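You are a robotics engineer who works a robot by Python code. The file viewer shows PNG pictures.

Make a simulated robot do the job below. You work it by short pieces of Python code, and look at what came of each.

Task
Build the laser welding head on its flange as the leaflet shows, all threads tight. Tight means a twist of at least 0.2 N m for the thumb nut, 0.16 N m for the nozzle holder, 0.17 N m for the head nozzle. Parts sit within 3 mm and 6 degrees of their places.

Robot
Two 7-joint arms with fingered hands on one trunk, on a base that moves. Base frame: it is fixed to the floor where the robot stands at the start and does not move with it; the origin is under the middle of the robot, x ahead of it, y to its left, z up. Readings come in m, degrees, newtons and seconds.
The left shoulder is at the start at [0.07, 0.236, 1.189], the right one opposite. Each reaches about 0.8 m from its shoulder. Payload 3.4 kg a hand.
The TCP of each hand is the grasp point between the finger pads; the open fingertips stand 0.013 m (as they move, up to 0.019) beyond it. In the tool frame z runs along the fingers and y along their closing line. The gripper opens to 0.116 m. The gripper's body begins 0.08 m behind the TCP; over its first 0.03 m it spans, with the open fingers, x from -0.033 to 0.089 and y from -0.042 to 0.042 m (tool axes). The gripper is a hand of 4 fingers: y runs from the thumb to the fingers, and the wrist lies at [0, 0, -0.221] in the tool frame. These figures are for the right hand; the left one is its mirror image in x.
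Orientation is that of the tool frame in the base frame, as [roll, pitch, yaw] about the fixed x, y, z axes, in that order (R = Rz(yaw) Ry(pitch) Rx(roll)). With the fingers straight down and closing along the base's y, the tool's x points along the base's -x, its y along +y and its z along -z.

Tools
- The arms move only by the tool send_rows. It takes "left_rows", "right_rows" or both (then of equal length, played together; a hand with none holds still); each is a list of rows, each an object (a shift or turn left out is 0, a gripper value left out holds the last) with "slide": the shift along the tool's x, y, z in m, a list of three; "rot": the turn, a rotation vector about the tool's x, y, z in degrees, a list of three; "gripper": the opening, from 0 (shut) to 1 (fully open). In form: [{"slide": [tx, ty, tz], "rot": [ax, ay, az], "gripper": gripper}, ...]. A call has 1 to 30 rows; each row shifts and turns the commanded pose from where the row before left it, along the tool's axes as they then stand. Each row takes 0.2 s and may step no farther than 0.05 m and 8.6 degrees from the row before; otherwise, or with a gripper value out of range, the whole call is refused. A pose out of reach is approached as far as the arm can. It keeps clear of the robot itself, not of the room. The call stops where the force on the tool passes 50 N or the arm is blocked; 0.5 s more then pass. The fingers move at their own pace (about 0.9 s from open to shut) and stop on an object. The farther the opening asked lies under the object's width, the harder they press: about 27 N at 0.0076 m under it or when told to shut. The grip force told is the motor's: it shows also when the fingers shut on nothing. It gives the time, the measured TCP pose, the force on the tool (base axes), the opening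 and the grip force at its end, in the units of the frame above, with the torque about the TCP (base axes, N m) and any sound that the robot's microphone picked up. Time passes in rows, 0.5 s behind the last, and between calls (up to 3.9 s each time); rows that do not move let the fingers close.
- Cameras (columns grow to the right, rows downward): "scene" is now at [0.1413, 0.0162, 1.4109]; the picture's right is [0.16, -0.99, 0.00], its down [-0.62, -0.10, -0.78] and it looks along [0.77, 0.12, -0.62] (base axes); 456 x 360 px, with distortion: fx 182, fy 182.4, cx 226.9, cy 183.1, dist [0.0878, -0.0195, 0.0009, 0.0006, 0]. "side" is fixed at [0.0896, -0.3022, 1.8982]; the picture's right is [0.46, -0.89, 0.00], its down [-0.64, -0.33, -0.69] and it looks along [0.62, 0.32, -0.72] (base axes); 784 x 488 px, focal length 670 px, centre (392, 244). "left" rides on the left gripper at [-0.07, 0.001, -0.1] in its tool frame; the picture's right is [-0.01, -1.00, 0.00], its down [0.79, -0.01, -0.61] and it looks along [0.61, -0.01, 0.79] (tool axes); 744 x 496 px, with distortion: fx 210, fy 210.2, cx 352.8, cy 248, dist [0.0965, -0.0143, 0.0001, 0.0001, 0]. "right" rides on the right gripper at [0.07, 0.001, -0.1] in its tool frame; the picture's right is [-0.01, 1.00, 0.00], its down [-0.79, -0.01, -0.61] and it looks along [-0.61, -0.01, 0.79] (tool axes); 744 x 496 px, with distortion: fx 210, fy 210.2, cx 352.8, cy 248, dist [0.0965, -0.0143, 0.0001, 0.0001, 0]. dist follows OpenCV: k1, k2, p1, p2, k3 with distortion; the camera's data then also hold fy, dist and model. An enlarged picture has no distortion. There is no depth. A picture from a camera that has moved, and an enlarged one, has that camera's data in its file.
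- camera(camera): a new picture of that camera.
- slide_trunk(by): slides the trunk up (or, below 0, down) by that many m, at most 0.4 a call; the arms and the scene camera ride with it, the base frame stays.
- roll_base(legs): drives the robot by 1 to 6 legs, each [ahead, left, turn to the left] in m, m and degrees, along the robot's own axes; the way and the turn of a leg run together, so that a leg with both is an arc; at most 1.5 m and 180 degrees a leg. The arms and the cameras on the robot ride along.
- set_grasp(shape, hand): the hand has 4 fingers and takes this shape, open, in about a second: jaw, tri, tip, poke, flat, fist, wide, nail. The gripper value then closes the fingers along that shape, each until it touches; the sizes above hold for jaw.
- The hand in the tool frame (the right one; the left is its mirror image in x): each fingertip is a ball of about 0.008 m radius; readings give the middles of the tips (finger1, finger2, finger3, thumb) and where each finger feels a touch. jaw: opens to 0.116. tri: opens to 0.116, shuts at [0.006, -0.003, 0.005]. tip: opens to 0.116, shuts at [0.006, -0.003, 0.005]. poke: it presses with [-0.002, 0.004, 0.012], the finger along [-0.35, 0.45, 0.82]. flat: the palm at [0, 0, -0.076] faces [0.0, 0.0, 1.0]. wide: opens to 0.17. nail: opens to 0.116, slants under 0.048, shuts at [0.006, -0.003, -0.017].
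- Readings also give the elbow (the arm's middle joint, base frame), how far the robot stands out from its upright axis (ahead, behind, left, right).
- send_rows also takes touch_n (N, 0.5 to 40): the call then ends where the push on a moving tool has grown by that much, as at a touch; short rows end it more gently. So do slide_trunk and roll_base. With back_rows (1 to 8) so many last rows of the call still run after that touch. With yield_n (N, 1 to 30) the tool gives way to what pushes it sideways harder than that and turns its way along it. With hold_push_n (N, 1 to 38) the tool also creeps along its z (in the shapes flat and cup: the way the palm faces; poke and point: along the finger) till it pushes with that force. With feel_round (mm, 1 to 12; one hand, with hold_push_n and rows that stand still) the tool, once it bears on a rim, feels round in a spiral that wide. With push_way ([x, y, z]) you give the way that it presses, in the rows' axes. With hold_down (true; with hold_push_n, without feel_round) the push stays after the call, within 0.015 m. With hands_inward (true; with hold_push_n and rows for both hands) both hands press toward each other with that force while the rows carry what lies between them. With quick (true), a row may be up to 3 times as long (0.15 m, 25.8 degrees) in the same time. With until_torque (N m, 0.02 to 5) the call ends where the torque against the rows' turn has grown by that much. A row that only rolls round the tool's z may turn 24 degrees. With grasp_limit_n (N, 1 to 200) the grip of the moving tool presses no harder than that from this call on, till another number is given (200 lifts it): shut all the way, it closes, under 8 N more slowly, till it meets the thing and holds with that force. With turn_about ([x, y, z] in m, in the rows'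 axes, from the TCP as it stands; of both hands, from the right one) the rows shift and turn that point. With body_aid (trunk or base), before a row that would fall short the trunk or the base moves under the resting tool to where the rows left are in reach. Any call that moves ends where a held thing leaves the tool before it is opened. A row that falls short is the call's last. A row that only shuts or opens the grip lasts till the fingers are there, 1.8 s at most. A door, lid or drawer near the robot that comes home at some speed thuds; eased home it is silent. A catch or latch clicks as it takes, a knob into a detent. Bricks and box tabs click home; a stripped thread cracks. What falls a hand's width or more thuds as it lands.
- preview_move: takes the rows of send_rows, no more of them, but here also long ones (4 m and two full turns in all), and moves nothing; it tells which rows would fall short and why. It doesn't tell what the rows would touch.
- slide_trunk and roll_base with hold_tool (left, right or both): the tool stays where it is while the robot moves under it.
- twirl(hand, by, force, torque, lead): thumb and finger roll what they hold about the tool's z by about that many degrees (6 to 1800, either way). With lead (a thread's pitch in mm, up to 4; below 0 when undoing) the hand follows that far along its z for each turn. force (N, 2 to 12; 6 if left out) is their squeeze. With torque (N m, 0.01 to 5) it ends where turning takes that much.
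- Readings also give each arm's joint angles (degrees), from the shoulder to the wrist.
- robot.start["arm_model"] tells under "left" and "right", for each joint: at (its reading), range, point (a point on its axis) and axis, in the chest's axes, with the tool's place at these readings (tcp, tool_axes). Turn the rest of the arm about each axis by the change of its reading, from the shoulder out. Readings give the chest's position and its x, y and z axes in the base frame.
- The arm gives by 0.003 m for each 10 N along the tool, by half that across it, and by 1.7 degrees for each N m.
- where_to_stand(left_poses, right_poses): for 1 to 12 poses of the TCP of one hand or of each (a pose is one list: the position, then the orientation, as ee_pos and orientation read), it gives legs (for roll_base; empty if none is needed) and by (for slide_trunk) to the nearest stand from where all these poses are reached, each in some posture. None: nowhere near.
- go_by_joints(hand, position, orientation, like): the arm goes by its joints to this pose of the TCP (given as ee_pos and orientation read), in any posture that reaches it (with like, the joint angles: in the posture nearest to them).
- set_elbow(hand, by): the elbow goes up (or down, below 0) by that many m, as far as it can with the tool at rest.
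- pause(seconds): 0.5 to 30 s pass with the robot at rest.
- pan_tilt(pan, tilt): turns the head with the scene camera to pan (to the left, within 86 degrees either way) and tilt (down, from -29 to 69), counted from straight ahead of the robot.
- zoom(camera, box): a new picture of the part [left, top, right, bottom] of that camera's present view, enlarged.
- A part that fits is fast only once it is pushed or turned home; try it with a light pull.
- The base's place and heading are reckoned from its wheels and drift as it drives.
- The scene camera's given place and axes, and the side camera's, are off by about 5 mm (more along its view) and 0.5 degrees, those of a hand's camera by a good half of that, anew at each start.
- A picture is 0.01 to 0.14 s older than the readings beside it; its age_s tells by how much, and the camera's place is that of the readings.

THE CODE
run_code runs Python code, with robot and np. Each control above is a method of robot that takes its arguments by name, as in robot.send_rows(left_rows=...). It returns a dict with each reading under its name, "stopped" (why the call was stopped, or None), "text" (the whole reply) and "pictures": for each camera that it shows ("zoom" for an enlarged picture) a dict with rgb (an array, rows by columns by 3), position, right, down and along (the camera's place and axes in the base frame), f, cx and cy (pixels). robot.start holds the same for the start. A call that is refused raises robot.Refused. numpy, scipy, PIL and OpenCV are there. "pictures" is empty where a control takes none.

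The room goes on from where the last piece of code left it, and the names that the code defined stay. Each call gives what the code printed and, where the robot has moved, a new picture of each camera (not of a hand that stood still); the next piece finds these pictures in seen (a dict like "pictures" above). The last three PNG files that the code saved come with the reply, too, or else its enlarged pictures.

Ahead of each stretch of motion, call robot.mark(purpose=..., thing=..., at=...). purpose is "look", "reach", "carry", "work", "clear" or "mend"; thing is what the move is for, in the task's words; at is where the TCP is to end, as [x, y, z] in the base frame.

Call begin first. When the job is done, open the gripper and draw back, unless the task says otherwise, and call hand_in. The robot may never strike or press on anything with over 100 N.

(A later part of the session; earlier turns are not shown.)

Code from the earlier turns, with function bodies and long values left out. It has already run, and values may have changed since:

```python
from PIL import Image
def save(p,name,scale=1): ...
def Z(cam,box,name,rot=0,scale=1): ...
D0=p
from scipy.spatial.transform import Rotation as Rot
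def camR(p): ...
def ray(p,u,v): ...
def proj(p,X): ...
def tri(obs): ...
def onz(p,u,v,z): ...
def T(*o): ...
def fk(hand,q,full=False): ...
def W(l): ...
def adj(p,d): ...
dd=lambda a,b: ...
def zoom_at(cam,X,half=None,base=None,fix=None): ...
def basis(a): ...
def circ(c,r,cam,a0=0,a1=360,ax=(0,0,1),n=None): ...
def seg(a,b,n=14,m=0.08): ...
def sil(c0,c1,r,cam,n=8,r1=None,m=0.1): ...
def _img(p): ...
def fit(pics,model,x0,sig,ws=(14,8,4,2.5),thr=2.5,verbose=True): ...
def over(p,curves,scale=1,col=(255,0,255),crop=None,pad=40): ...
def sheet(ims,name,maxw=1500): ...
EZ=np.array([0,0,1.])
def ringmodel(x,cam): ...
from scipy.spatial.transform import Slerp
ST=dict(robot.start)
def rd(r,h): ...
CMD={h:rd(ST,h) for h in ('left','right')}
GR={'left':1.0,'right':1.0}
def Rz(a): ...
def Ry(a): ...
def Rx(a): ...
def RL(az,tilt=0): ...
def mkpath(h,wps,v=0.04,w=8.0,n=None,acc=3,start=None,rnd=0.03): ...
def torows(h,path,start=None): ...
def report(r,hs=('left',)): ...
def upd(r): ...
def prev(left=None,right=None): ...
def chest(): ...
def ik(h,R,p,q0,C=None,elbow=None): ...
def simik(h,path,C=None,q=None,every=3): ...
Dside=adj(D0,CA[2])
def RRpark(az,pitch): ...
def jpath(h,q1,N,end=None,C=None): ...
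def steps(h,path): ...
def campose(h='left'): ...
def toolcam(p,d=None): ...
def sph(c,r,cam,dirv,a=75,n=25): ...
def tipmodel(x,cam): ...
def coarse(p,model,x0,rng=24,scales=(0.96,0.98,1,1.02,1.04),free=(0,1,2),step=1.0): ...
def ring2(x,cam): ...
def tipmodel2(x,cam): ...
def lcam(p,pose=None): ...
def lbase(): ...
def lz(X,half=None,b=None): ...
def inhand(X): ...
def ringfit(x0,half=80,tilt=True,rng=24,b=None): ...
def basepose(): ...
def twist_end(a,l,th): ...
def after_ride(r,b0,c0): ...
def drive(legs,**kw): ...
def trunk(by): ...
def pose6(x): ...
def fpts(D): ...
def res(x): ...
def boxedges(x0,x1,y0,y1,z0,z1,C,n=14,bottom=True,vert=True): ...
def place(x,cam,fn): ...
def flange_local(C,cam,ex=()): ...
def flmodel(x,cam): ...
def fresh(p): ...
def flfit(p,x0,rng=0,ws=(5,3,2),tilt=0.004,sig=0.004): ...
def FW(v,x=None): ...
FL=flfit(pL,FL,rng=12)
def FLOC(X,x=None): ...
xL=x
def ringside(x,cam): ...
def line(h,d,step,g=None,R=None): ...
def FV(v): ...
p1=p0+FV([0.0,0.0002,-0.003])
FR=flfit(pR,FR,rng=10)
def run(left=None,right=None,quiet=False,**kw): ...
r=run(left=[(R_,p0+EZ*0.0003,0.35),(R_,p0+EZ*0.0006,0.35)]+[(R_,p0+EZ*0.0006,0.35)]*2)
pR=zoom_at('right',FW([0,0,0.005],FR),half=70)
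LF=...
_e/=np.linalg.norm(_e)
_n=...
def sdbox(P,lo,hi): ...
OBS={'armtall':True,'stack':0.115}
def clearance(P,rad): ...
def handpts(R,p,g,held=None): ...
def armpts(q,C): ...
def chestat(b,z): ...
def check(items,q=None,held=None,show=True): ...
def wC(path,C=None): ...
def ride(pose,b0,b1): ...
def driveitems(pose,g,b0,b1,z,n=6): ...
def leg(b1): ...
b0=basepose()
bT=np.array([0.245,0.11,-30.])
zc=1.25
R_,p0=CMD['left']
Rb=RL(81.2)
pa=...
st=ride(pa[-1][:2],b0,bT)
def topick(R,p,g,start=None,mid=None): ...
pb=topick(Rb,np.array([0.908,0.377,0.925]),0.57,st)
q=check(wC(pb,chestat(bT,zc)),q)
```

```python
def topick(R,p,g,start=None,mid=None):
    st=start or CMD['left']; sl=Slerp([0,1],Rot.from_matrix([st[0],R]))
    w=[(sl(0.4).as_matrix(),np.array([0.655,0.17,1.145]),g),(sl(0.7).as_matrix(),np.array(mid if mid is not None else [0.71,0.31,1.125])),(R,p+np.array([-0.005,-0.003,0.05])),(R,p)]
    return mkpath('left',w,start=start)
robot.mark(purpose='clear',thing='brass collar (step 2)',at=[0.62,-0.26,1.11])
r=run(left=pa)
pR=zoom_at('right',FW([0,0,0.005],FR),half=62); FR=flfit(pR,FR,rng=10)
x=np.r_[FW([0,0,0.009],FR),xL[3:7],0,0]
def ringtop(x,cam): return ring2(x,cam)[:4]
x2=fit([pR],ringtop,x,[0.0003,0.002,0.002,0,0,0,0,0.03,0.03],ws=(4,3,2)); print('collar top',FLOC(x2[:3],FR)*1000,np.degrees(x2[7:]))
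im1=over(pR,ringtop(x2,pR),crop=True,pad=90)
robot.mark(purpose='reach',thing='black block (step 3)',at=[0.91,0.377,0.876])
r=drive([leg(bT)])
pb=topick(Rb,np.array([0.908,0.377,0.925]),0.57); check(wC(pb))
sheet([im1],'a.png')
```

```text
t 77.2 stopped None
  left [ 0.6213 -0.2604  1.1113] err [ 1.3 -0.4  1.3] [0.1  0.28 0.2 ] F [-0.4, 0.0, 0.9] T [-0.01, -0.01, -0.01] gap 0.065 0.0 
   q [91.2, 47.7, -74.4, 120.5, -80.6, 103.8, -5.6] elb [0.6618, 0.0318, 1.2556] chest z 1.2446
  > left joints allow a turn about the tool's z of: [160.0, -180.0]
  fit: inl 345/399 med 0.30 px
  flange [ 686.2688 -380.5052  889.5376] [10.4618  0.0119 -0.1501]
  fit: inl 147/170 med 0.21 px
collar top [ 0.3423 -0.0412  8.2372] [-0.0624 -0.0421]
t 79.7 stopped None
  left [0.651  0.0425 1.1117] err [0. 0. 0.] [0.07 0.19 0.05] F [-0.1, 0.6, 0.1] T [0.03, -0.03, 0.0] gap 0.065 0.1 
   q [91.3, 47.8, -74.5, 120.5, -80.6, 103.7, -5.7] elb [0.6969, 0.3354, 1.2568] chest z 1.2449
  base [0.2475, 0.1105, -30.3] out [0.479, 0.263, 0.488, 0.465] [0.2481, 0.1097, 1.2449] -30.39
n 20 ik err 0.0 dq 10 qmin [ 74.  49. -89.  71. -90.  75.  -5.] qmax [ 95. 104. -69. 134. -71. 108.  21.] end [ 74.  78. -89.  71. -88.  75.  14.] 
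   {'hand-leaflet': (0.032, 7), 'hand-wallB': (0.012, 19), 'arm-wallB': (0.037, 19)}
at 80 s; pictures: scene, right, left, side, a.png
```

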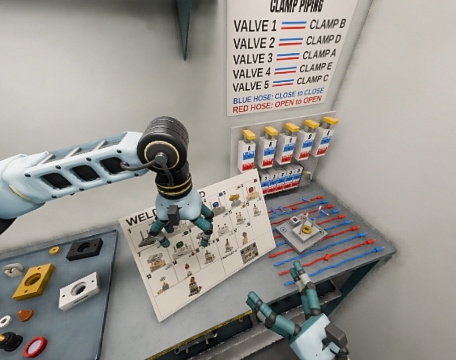

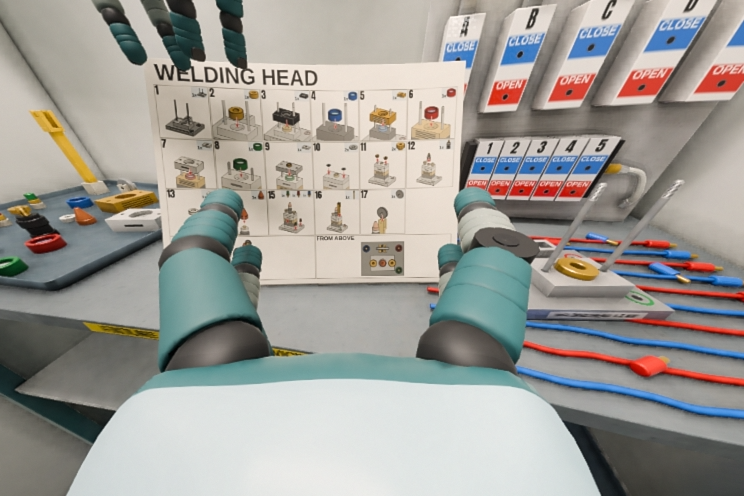

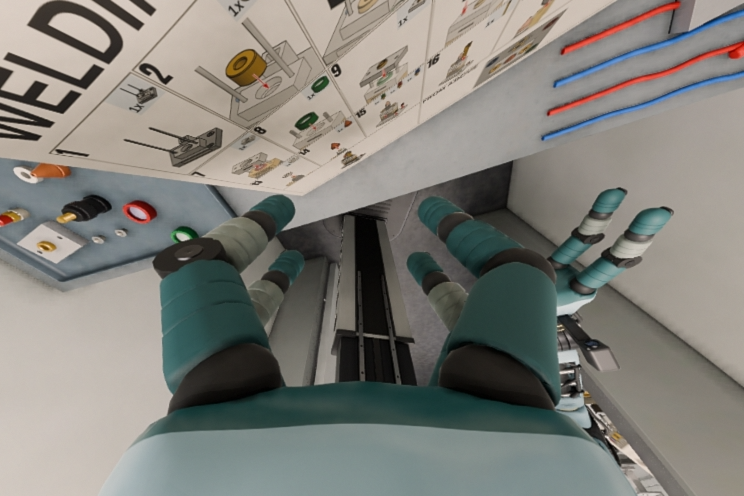

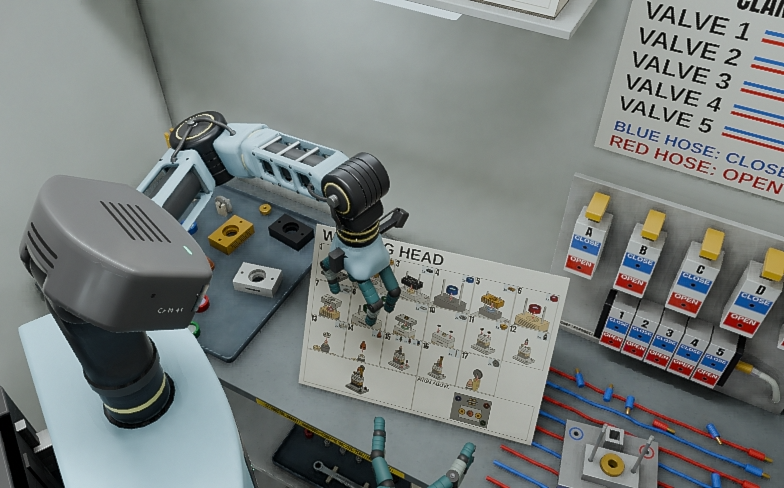

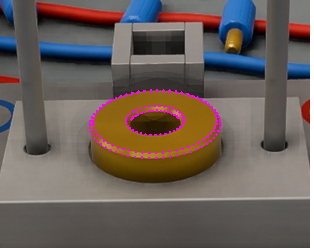

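```python
a=Z('right',[255,82,379,165],'t.png'); b_=Z('right',[155,125,279,208],'t.png')
r=run(left=pb)
BK=dict(a=0.042,b=0.027,h=0.024,rh=0.0037,rr=0.0185)
def block_local(C,cam,ex=()):
    D=dict(BK); D.update(zip(('h','rh','rr','a','b'),ex))
    o=boxedges(-D['b'],D['b'],-D['a'],D['a'],-D['h'],0,C,n=18)
    for y in(0.033,-0.033): o.append(circ((0,y,0),D['rh'],cam,0,340,n=18))
    if D['rr']>0: o.append(circ((0,0,0),D['rr'],cam,0,352,n=45))
    return o
def blmodel(x,cam): return place(x,cam,block_local)
x0=np.r_[0.910,0.377,0.877,np.radians(-8.8),0,0,0.024,0.0037,0.0185,0.042,0.027]
p=lz(x0[:3],half=100); x=coarse(fresh(p),blmodel,x0,rng=36,step=1.5); xb=fit([p],blmodel,x,[.004,.004,.004,.03,.004,.004,.002,.0005,.0005,.0003,.0003],ws=(8,5,3,2)); print(xb[:3]*1000,np.degrees(xb[3:6]),xb[6:]*1000)
sheet([Image.fromarray(a['rgb']),Image.fromarray(b_['rgb']),over(p,blmodel(xb,p))],'a.png')
import os; os.remove('t.png')
```

```text
t 84.2 stopped None
  left [0.906  0.3767 0.9238] err [-2.  -0.3 -1.2] [0.24 0.27 0.2 ] F [-0.3, -0.2, 0.1] T [0.01, -0.01, -0.01] gap 0.065 0.1 
   q [71.9, 79.1, -86.5, 72.5, -89.1, 75.7, 15.0] elb [0.6244, 0.4642, 1.2217] chest z 1.2462
  > left joints allow a turn about the tool's z of: [180.0, -150.0]
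  fit: inl 14/181 med 0.26 px
[905.747  381.7492 871.0201] [-8.6369  0.0006  0.0002] [24.      3.7    18.5    42.0001 27.0031]
at 85 s; pictures: scene, left, side, a.png
```

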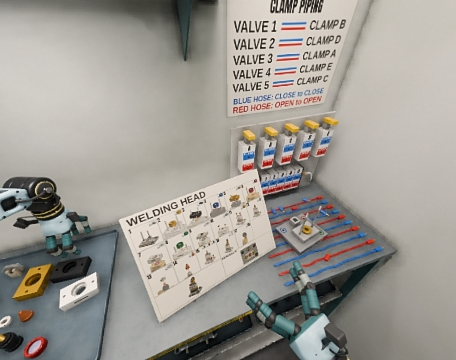

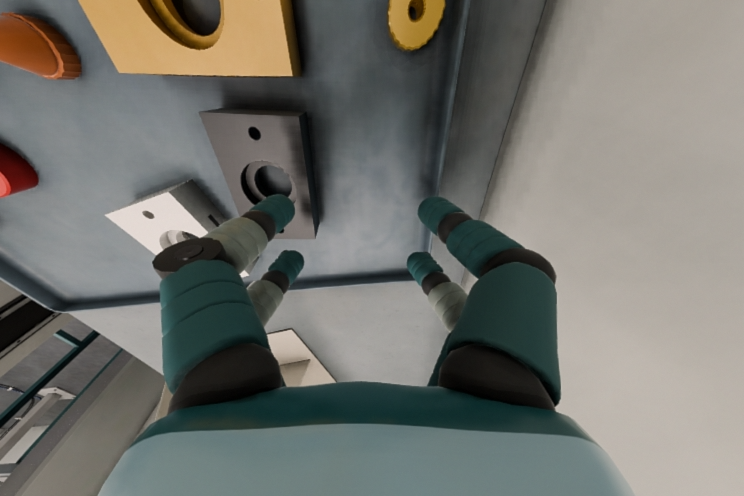

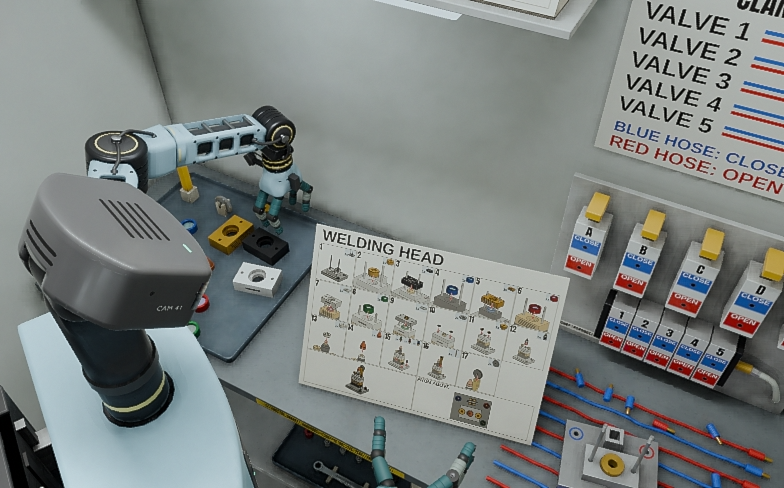

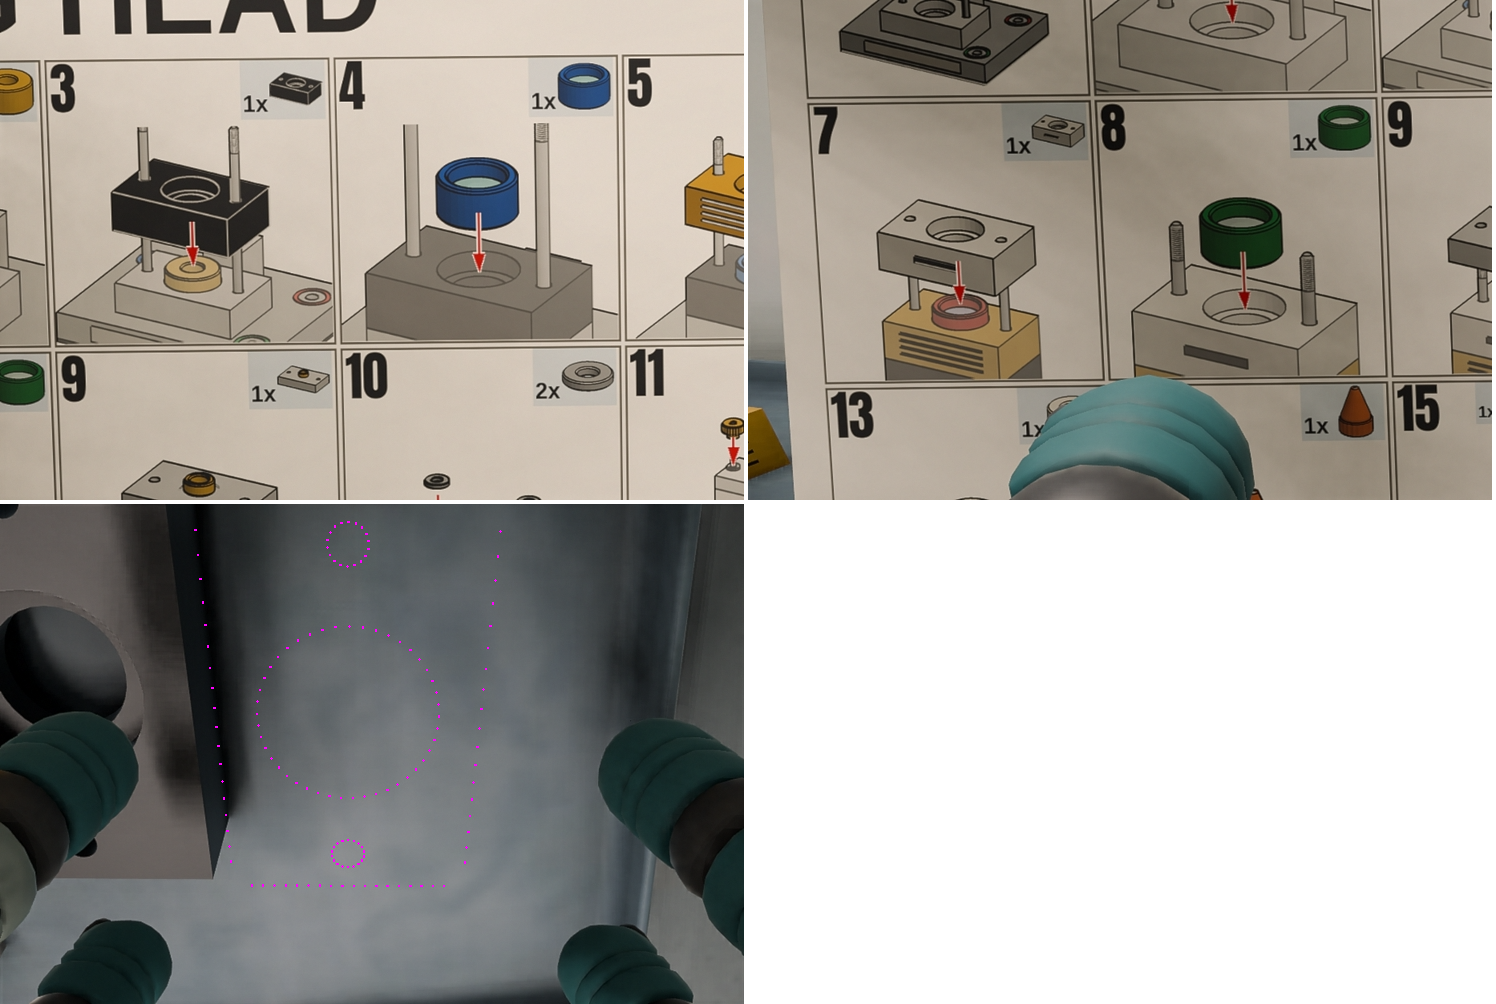

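```python
b=lbase()
h1=onz(b,254,133,0.877); c1=onz(b,199,111,0.877); c2=onz(b,299,114,0.877); c3=onz(b,315,238,0.877); print(h1,c1,c2,c3)
ctr=(c1+c3)/2
x0=np.r_[ctr,np.radians(-8.8),0,0,0.024,0.0037,0.0185,0.042,0.027]
p=lz(x0[:3],half=110,b=b); x=coarse(fresh(p),blmodel,x0,rng=24,step=1.0); xb=fit([p],blmodel,x,[.004,.004,.004,.03,.004,.004,.002,.0005,.0005,.0003,.0003],ws=(8,5,3,2),thr=1.5); print(xb[:3]*1000,np.degrees(xb[3:6]),xb[6:]*1000)
D1=robot.zoom(camera='side',box=[60,120,330,370])['pictures']['zoom']
sheet([over(p,blmodel(xb,p)),Image.fromarray(D1['rgb'][:, 200:]),Image.fromarray(D0['rgb'][:,200:])],'a.png')
```

```text
[0.8542 0.4321 0.877 ] [0.8291 0.4454 0.877 ] [0.8839 0.4379 0.877 ] [0.8704 0.3522 0.877 ]
  fit: inl 151/204 med 0.12 px
[851.3525 399.6155 881.4628] [-8.5203 -0.3267 -0.3706] [23.5127  3.42   18.3001 42.026  26.9981]
at 85 s; pictures: a.png
```

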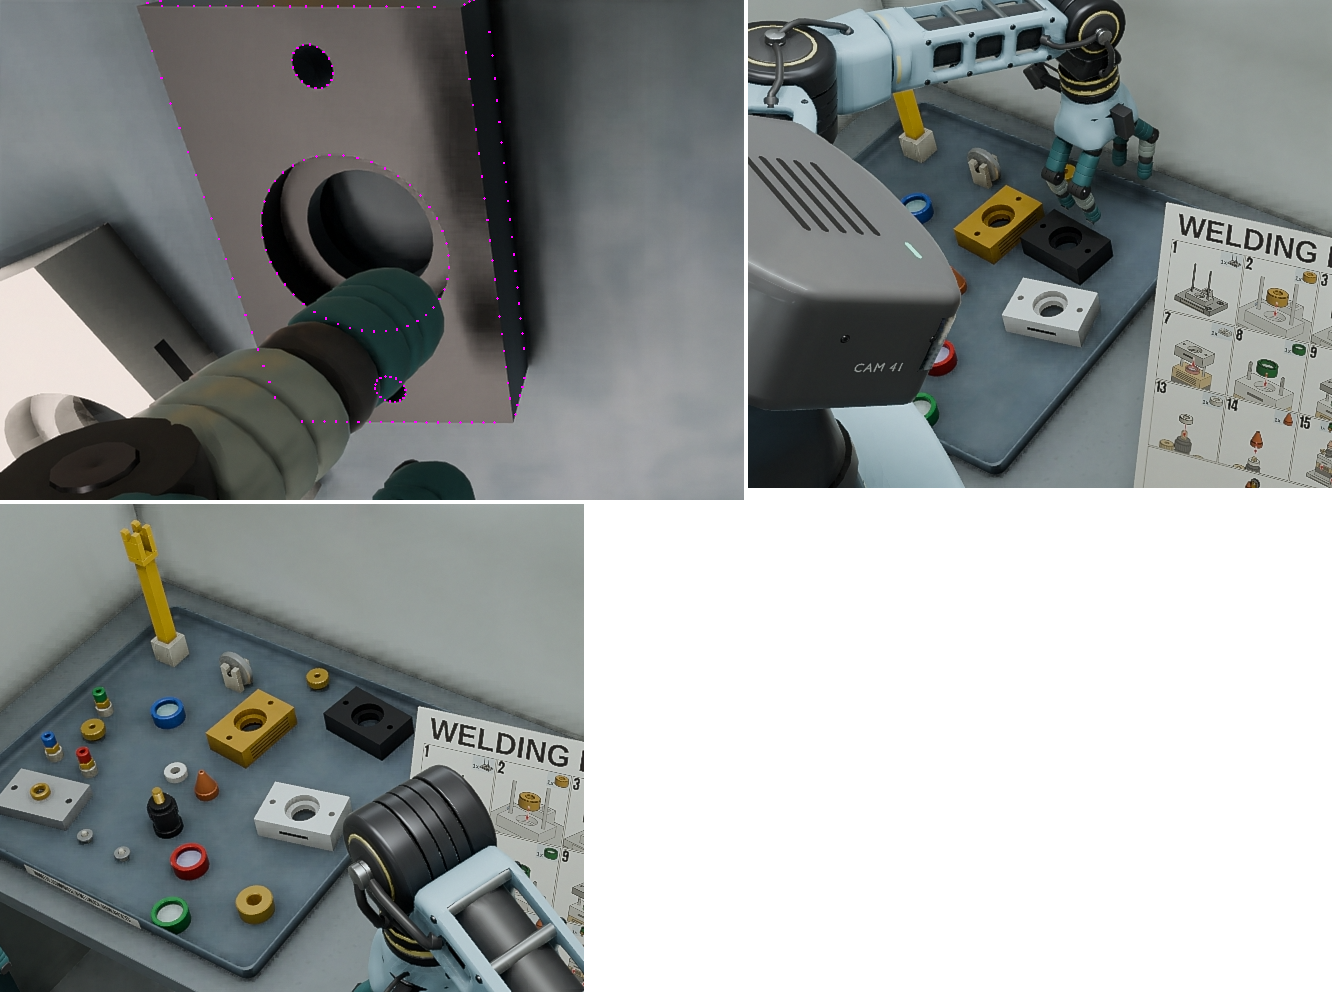

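```python
BK.update(rh=0.00345,rr=0.0184)
def blfit(x0,half=120,rng=20,b=None,thr=1.5,tilt=0.004):
    p=lz(x0[:3],half=half,b=b); x=np.array(x0[:6],float)
    if rng: x=coarse(fresh(p),blmodel,x,rng=rng,scales=(0.97,0.985,1,1.015,1.03))
    x=fit([fresh(p)],blmodel,x,[.004,.004,.004,.03,tilt,tilt],ws=(6,4,2.5,2),thr=thr); print('  block',x[:3]*1000,np.degrees(x[3:6]),'in hand',inhand(x[:3])*1000); return x,p
Rb=RL(np.degrees(xb[3])+90); tg=xb[:3]-EZ*0.0015
robot.mark(purpose='reach',thing='black block (step 3)',at=[float(a) for a in tg])
pl=mkpath('left',[(Rb,tg+EZ*0.035),(Rb,tg)],v=0.015,rnd=0.02); r=run(left=pl)
xb2,p=blfit(xb)
sheet([over(p,blmodel(xb2,p))],'a.png')
```

```text
t 87.1 stopped None
  left [0.8495 0.4002 0.8787] err [-1.9  0.6 -1.3] [ 0.24  0.27 -0.08] F [0.0, -0.3, 0.0] T [-0.01, -0.01, 0.02] gap 0.065 0.0 
   q [64.6, 88.7, -90.2, 85.5, -88.7, 64.8, 18.3] elb [0.5934, 0.4952, 1.233] chest z 1.2462
  > left joints allow a turn about the tool's z of: [190.0, -150.0]
  fit: inl 148/181 med 0.23 px
  block [851.501  398.0848 882.4752] [-8.2366 -0.324  -0.4383] in hand [ 1.4919 -0.3736 -2.5124]
at 87 s; pictures: scene, left, side, a.png
```

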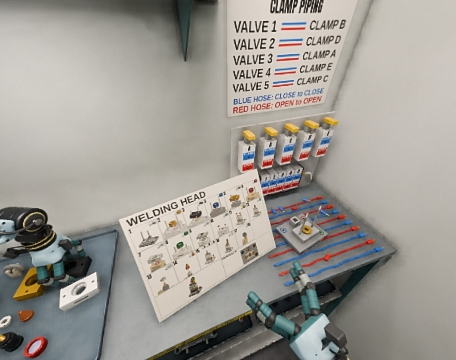

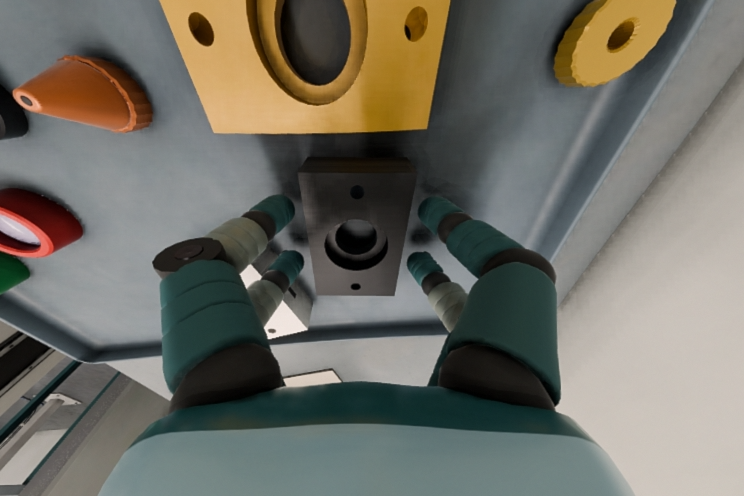

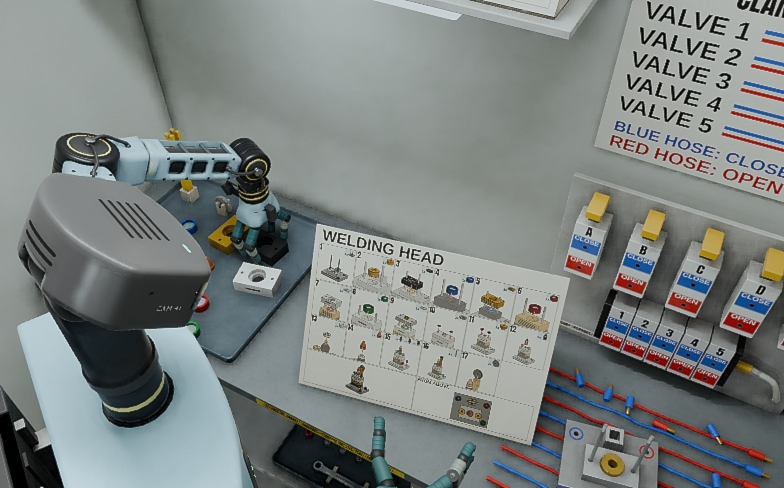

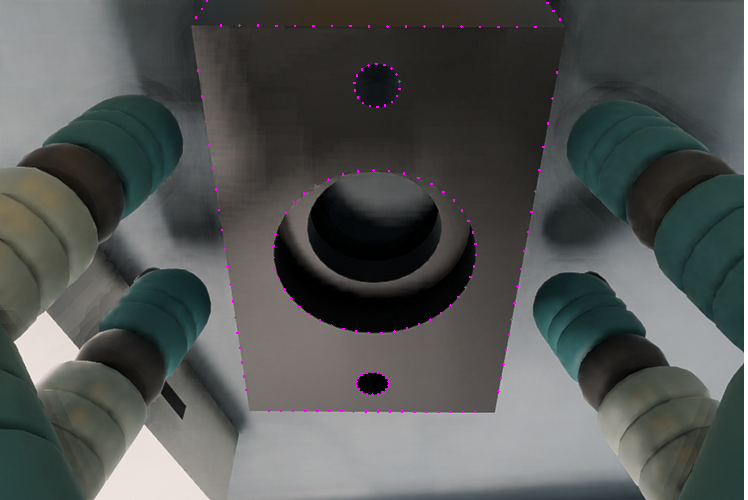

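```python
def T_in(x):
    R,t=CMD['left']; Rp,tp=pose6(x); return R.T@Rp,R.T@(tp-t)
def x_from(Tin,pose=None):
    R,t=pose or CMD['left']; Rp=R@Tin[0]; tp=t+R@Tin[1]
    yaw=np.arctan2(Rp[1,0],Rp[0,0]); rv=Rot.from_matrix(Rz(-np.degrees(yaw))@Rp).as_rotvec(); return np.r_[tp,yaw+rv[2],rv[:2]]
tg=xb2[:3]-EZ*0.0015; Rb=RL(np.degrees(xb2[3])+90)
r=run(left=[(Rb,tg,0.5),(Rb,tg,0.0)],grasp_limit_n=27); print(r['left_fingertips'],r.get('left_touch'))
xb3,p=blfit(xb2,rng=10); TB=T_in(xb3)
robot.mark(purpose='carry',thing='black block (step 3)',at=[0.682,-0.383,0.925])
bF=np.array([0.245,-0.18,-30.]); b0=basepose()
HB=[((sx*0.033,sy*0.018,0.012),0.014) for sx in(1,-1) for sy in(1,-1)]
def tocarry(Rf,pf,lift=0.06,mid=None,z=1.135):
    """from the pick to the pose that the drive to bF brings to (Rf,pf)"""
    Re,pe=ride((Rf,np.array(pf)),bF,basepose()); R0_,p0=CMD['left']; sl=Slerp([0,1],Rot.from_matrix([R0_,Re]))
    w=[(R0_,p0+EZ*lift),(sl(0.4).as_matrix(),np.array(mid if mid is not None else [0.71,0.32,z-0.01])),(sl(0.7).as_matrix(),np.array([0.65,0.17,z+0.015])),(Re,pe)]
    return mkpath('left',w)
pc=tocarry(RL(100.2),[0.665,-0.375,1.075]); q=check(wC(pc),held=HB); q=check(driveitems(pc[-1][:2],0.45,b0,bF,1.246),q,held=HB)
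sheet([over(p,blmodel(xb3,p),0.7)],'a.png')
```

```text
t 88.8 stopped None
  left [0.8502 0.3984 0.8801] err [-1.3  0.3 -0.9] [0.35 0.35 0.04] F [0.3, 0.9, 0.0] T [0.01, -0.02, -0.01] gap 0.0485 26.1 
   q [64.7, 88.5, -90.0, 85.6, -88.7, 65.2, 19.1] elb [0.593, 0.4958, 1.2298] chest z 1.2462
  > left joints allow a turn about the tool's z of: [190.0, -150.0]
[[-0.0193, 0.0312, 0.0046], [0.0192, 0.0308, 0.0036], [0.0192, -0.0317, 0.0038], [-0.0186, -0.0317, 0.0047]] [[-0.0192, 0.027, 0.0043], [0.0191, 0.0276, 0.0043], [0.0189, -0.0272, 0.004], [-0.0185, -0.0269, 0.0043]]
  fit: inl 142/181 med 0.34 px
  block [851.6921 397.6946 882.8359] [-8.4874 -0.0493 -0.5632] in hand [ 0.3587 -0.2451 -1.8607]
n 22 ik err 0.0 dq 11 qmin [ 66.  22. -89.  85. -93.  67.  18.] qmax [ 87. 107. -59. 134. -70. 110. 111.] end [ 86.  22. -77.  92. -93. 102. 110.] 
   {'hand-leaflet': (0.041, 11), 'hand-bench': (0.013, 0)}
n 6 ik err 0.0 dq 0 qmin [ 86.  22. -77.  92. -93. 101. 110.] qmax [ 86.  22. -77.  92. -93. 101. 110.] end [ 86.  22. -77.  92. -93. 101. 110.] 
   {'hand-leaflet': (0.048, 0), 'hand-stack': (0.045, 5)}
at 89 s; pictures: scene, left, side, a.png
```

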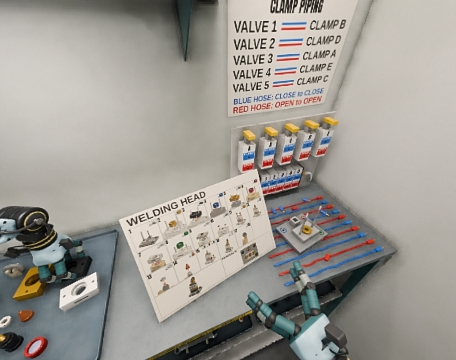

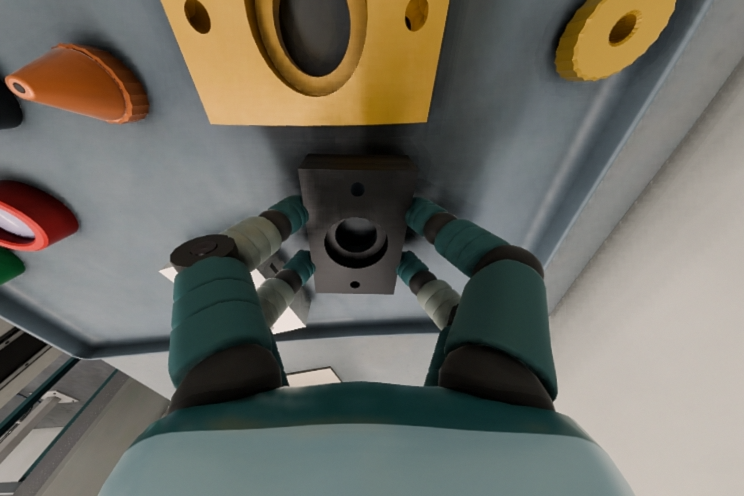

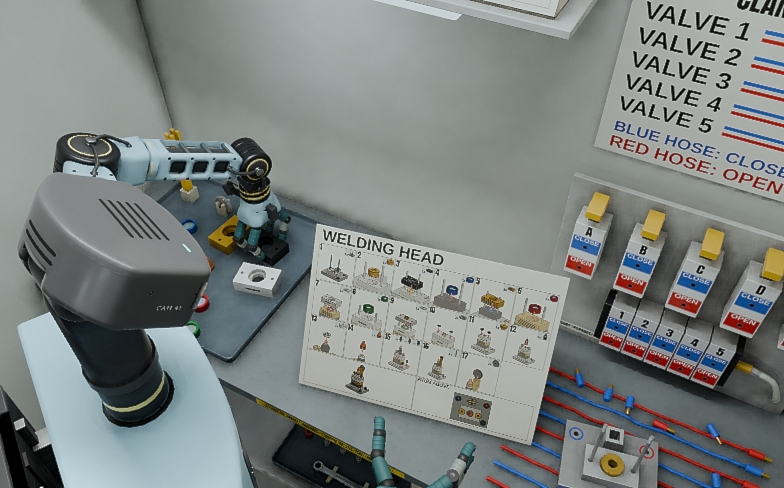

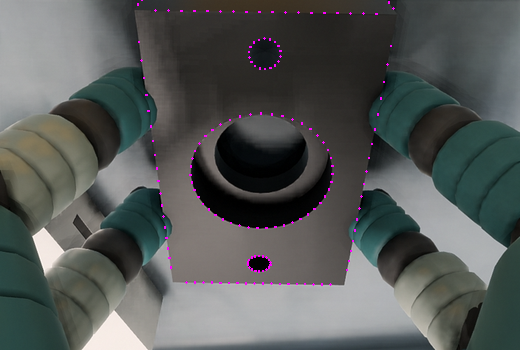

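```python
r=run(left=pc)
if not r['stopped']:
    r=drive([leg(bF)]); print(r.get('left_touch'))
    def locate_flange(show=True):
        global FL,FR
        pR=zoom_at('right',FW([0,0,0.025],FR),half=85); FR=flfit(pR,FR,rng=30)
        return pR
    pR=locate_flange(); dLR=np.array([-0.0033,-0.003,0.0005,np.radians(-0.4),0,0])
    b=lbase(); pL=lz(FW([0,0.02,0]),half=110,b=b); FL=flfit(pL,FR+dLR,rng=24)
    xb4,p=blfit(x_from(TB),b=b,rng=10); TB=T_in(xb4)
    sheet([over(pR,flmodel(FR,pR)),over(pL,flmodel(FL,pL))],'a.png')
```

```text
t 94.5 stopped None
  left [ 0.6672 -0.0858  1.0725] err [ 0.7  0.9 -2.5] [ 0.1   0.02 -0.2 ] F [-0.7, -0.7, -2.6] T [0.0, 0.02, -0.03] gap 0.0489 27.0 
   q [89.8, 23.2, -81.0, 93.7, -89.7, 98.8, 110.6] elb [0.6962, 0.2184, 1.2526] chest z 1.2458
  > left joints allow a turn about the tool's z of: [280.0, -60.0]
t 97.3 stopped None
  left [ 0.6645 -0.3775  1.0737] err [0. 0. 0.] [0.18 0.13 0.13] F [-0.4, 0.6, -2.1] T [0.03, -0.01, -0.01] gap 0.0489 27.2 
   q [89.8, 23.2, -81.0, 93.7, -89.6, 98.9, 111.1] elb [0.6934, -0.0759, 1.2486] chest z 1.2453
  base [0.2446, -0.1826, -30.5] out [0.529, 0.263, 0.382, 0.465] [0.2477, -0.1829, 1.2453] -30.56
[[-0.0191, 0.0272, 0.0047], [0.0196, 0.0263, 0.004], [0.0182, -0.027, 0.0042], [-0.0191, -0.0269, 0.0042]]
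  fit: inl 369/399 med 0.21 px
  flange [ 685.8586 -381.2268  890.5151] [10.5966 -0.05   -0.2053]
  fit: inl 172/399 med 0.21 px
  flange [ 683.9297 -384.8787  890.559 ] [10.2234 -0.2012 -0.4219]
  fit: inl 151/181 med 0.21 px
  block [ 665.0283 -378.1223 1075.4704] [ 9.6717  0.0341 -0.7374] in hand [ 0.7036 -0.4138 -1.7704]
at 97 s; pictures: scene, right, left, side, a.png
```

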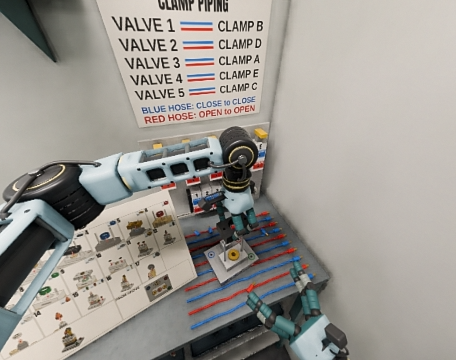

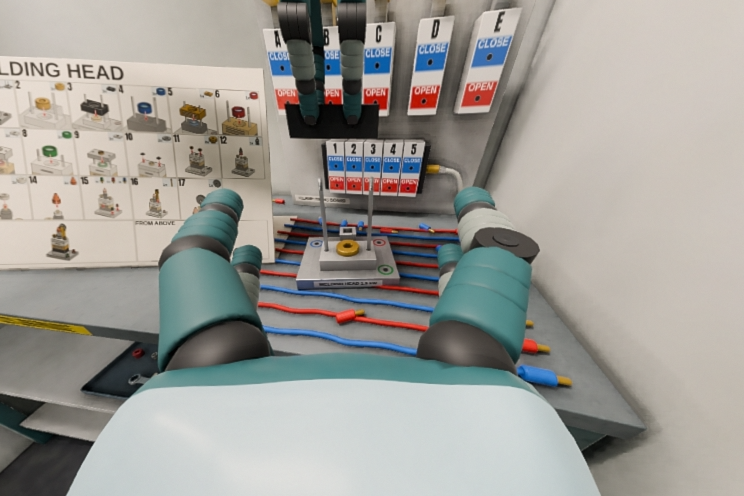

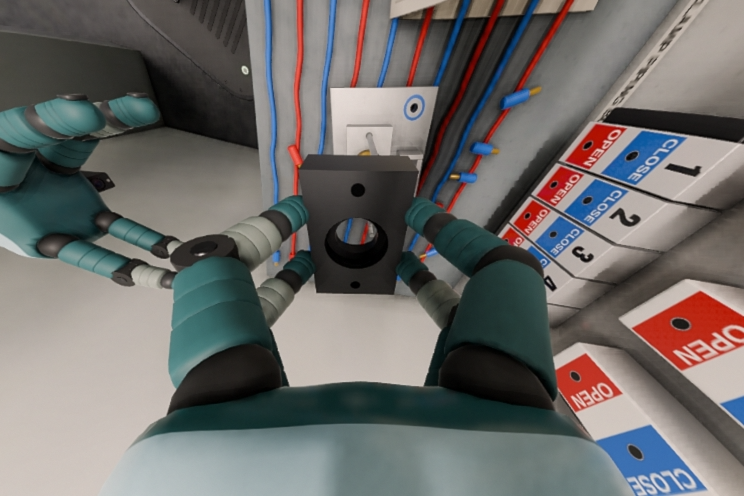

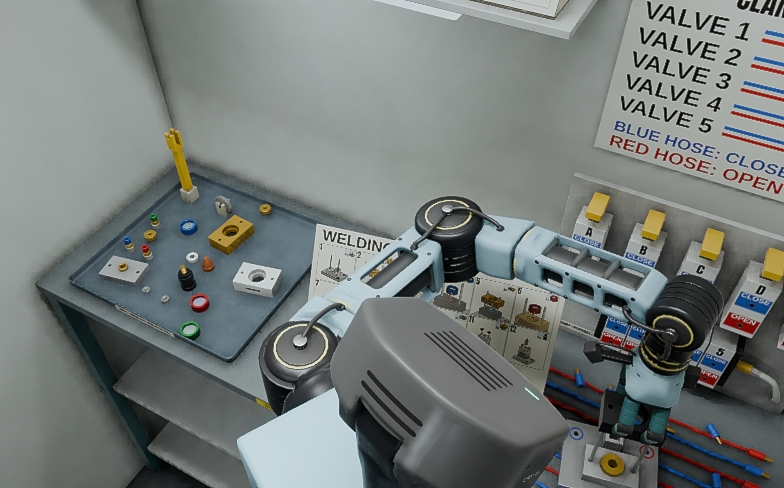

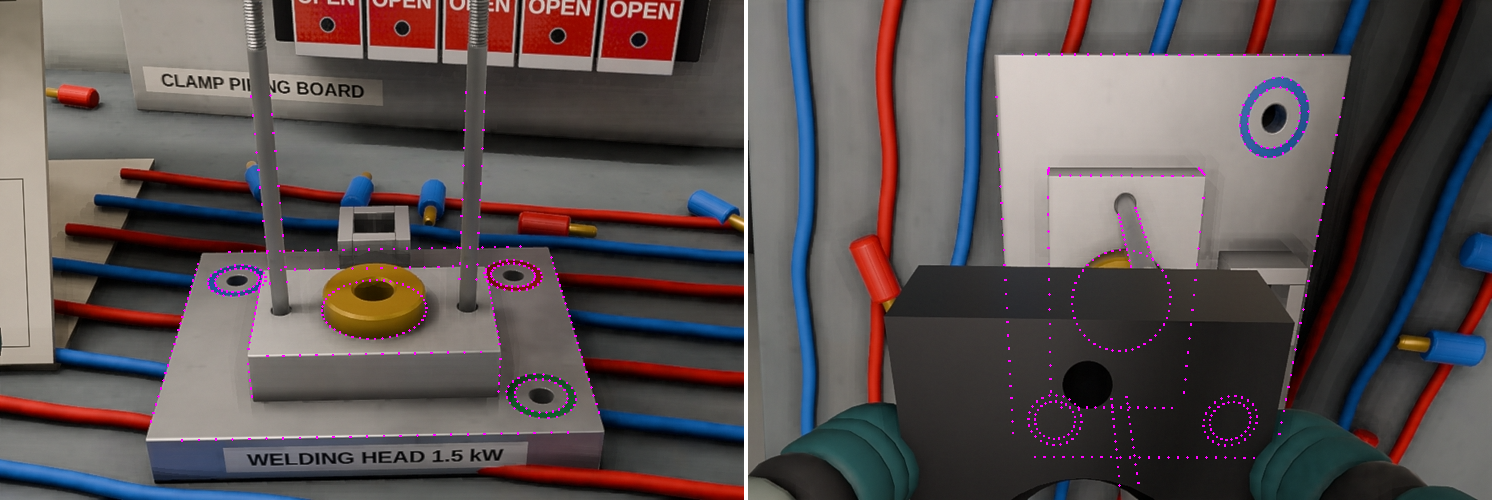

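```python
def toolfor(Tin,v,yaw=0.0,x=None):
    """tool pose that puts the held part's origin at flange-local v"""
    Rf,tf=pose6(FL if x is None else x); Rp=Rf@Rz(yaw); tp=tf+Rf@np.array(v,float)
    R=Rp@Tin[0].T; return R,tp-R@Tin[1]
def relpose(xp,xf):
    Rf,tf=pose6(xf);Rp,tp=pose6(xp); return Rf.T@(tp-tf)*1000,np.degrees(Rot.from_matrix(Rf.T@Rp).as_rotvec())
def xrel(v,xf,rv=(0,0,0)):
    Rf,tf=pose6(xf); return np.r_[tf+Rf@np.array(v),xf[3]+rv[2],xf[4]+rv[0],xf[5]+rv[1]]
def blockside_local(C,cam,ex=()): return boxedges(-BK['b'],BK['b'],-BK['a'],BK['a'],-BK['h'],0,C,n=24)
def bsmodel(x,cam): return place(x,cam,blockside_local)
def measure_block(zt):
    global FL,FR,TB
    b=lbase(); pL=lz(FW([0,0.02,0.02]),half=130,b=b); FL=flfit(pL,FL,rng=10)
    xb,p=blfit(x_from(TB),b=b,rng=0); TB=T_in(xb); vL,aL=relpose(xb,FL); print('left cam: block in flange',vL,aL)
    pR=zoom_at('right',FW([0,0,0.06],FR),half=150); FR=flfit(pR,FR,rng=8)
    x=fit([fresh(pR)],bsmodel,xrel(vL/1000,FR,np.radians(aL)),[.002,.002,.002,.005,.005,.005],ws=(4,3,2),thr=1.5); vR,aR=relpose(x,FR); print('right cam: block in flange',vR,aR)
    return vL,aL,vR,aR,[over(pL,flmodel(FL,pL)),over(pR,flmodel(FR,pR)+bsmodel(x,pR))]
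Rt,pt=toolfor(TB,[0,0,0.140])
pl=mkpath('left',[(Rt,pt+EZ*0.012),(Rt,pt)],v=0.012,rnd=0.012); r=run(left=pl)
vL,aL,vR,aR,ims=measure_block(0.14)
pZ=zoom_at('right',FW([0,0,0.115],FR),half=62)
sheet(ims+[Image.fromarray(pZ['rgb'])],'a.png')
```

```text
t 99.3 stopped None
  left [ 0.6844 -0.3825  1.0275] err [ 2.1  1.5 -1.3] [0.1  0.21 0.08] F [0.1, -0.1, -3.1] T [-0.04, 0.0, -0.01] gap 0.0489 26.7 
   q [85.7, 23.2, -83.9, 90.1, -93.6, 94.1, 107.7] elb [0.6924, -0.08, 1.2278] chest z 1.2451
  > left joints allow a turn about the tool's z of: [280.0, -60.0]
  fit: inl 178/399 med 0.25 px
  flange [ 683.2803 -384.9454  891.4745] [10.3242 -0.232  -0.4137]
  fit: inl 148/181 med 0.23 px
  block [ 682.8536 -384.5515 1030.6024] [10.1898 -0.2345 -0.4253] in hand [ 0.6826 -0.4436 -1.8187]
left cam: block in flange [  0.6555  -0.0994 139.1276] [-0.0034 -0.0111 -0.1344]
  fit: inl 367/399 med 0.19 px
  flange [ 685.6446 -381.2815  890.5463] [10.6232 -0.0652 -0.2524]
  fit: inl 86/130 med 0.12 px
right cam: block in flange [  1.8015  -0.2112 138.4976] [ 0.0158  0.0509 -0.1422]
at 99 s; pictures: scene, left, side, a.png
```

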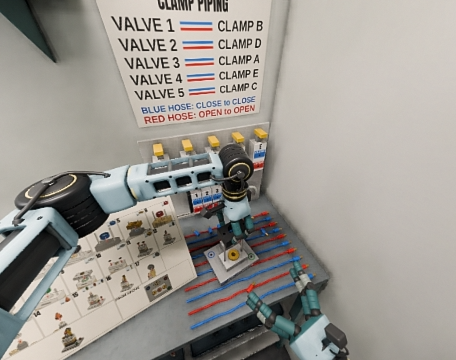

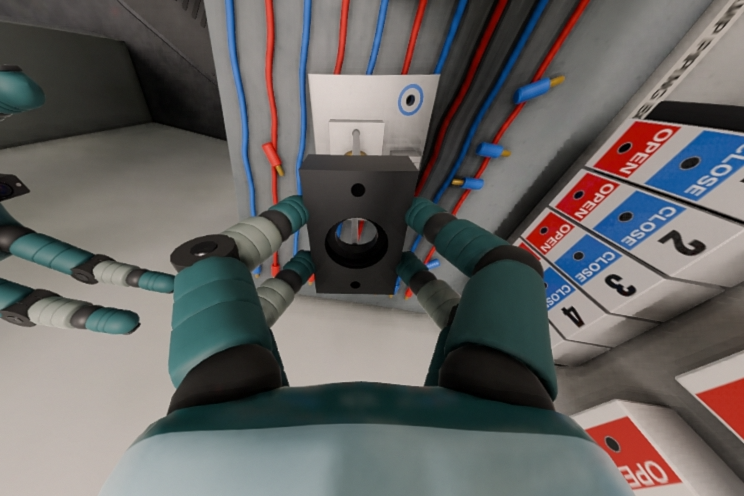

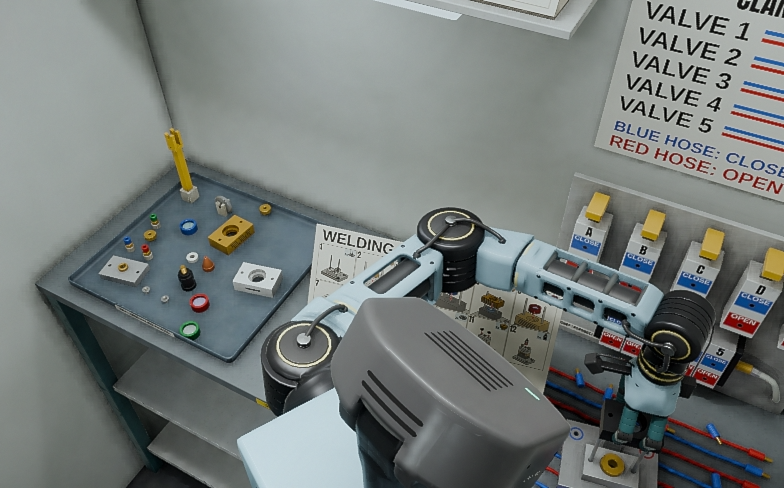

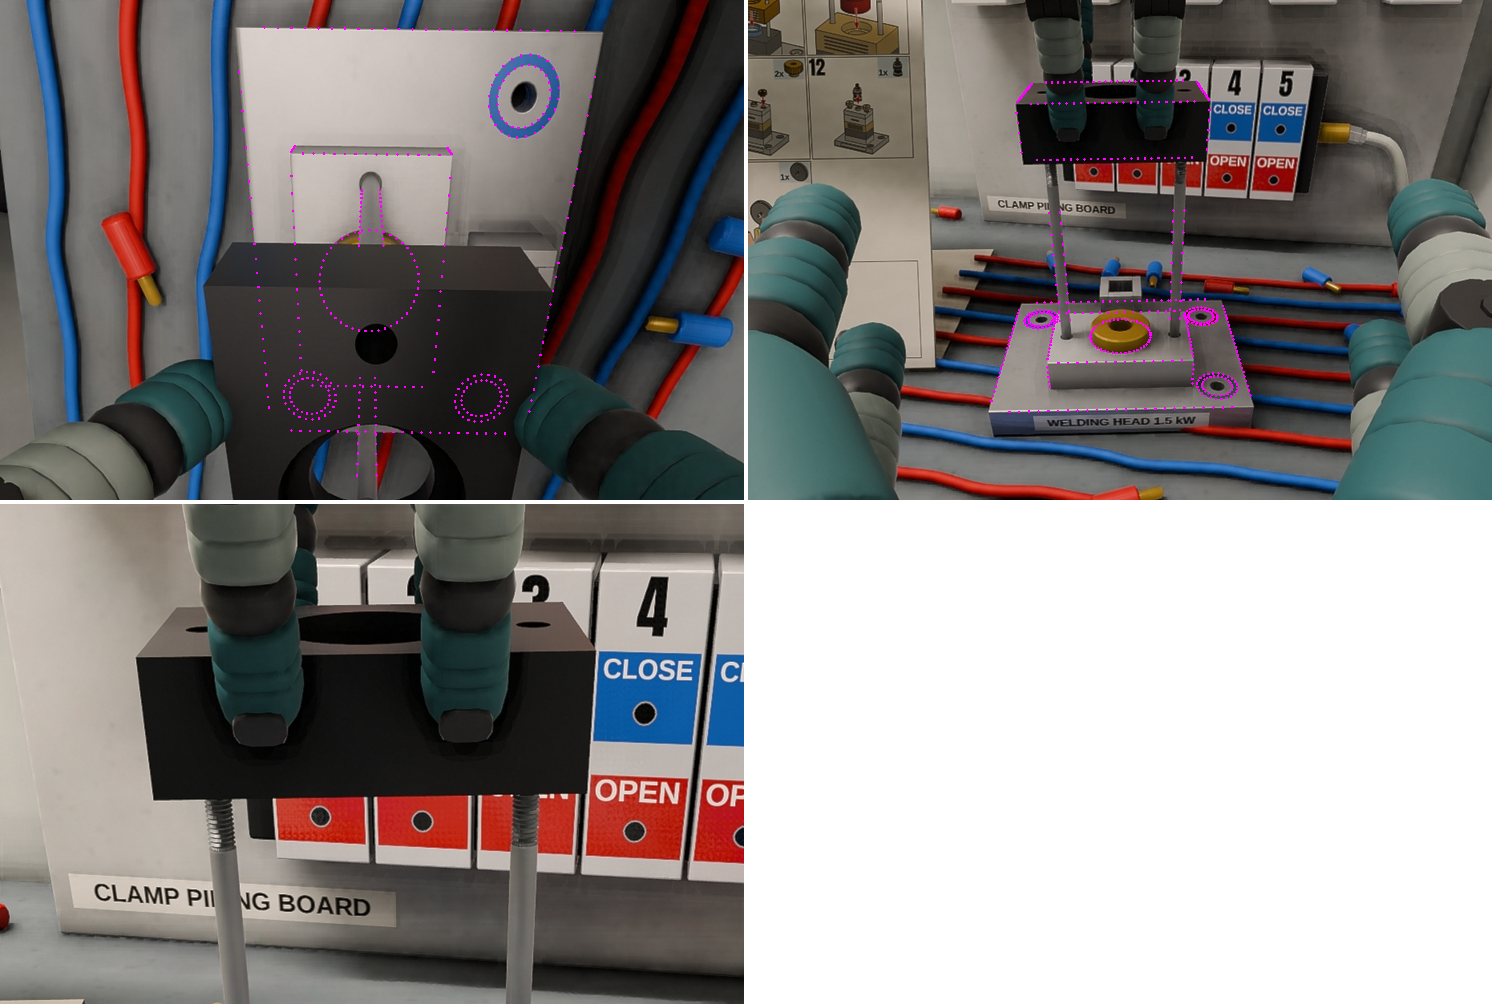

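```python
R0_,p0=CMD['left']; R1=Rz(0.14)@R0_; up=pose6(FL)[0]@EZ
p1=p0+FV([-0.0008,0.0002,0])
pl=[(R1,p1-up*d,0.0) for d in [0.0005,0.002,0.004,0.006,0.008,0.011,0.015]+list(np.arange(0.02,0.096,0.005))+[0.098,0.101,0.104,0.107,0.110,0.113,0.115]]
print(len(pl)); r=run(left=pl,touch_n=6); print('down',(p0-CMD['left'][1])[2],r.get('left_touch'))
pZ=zoom_at('right',FW([0,0,0.06],FR),half=120)
sheet([Image.fromarray(pZ['rgb'])],'a.png')
```

```text
30
t 105.6 stopped None
  left [ 0.6824 -0.3839  0.915 ] err [0.  0.3 1.2] [ 0.02  0.09 -0.06] F [-0.1, 1.4, 1.7] T [0.05, -0.01, -0.04] gap 0.0483 27.2 
   q [75.7, 21.7, -90.7, 85.9, -102.6, 82.8, 106.1] elb [0.6824, -0.0807, 1.1789] chest z 1.2452
  > left joints allow a turn about the tool's z of: [280.0, -70.0]
down 0.11499605903979404 [[-0.0191, 0.0253, 0.0045], [0.0192, 0.0268, 0.0044], [0.0191, -0.0267, 0.0039], [-0.018, -0.028, 0.0043]]
at 106 s; pictures: scene, left, side, a.png
```

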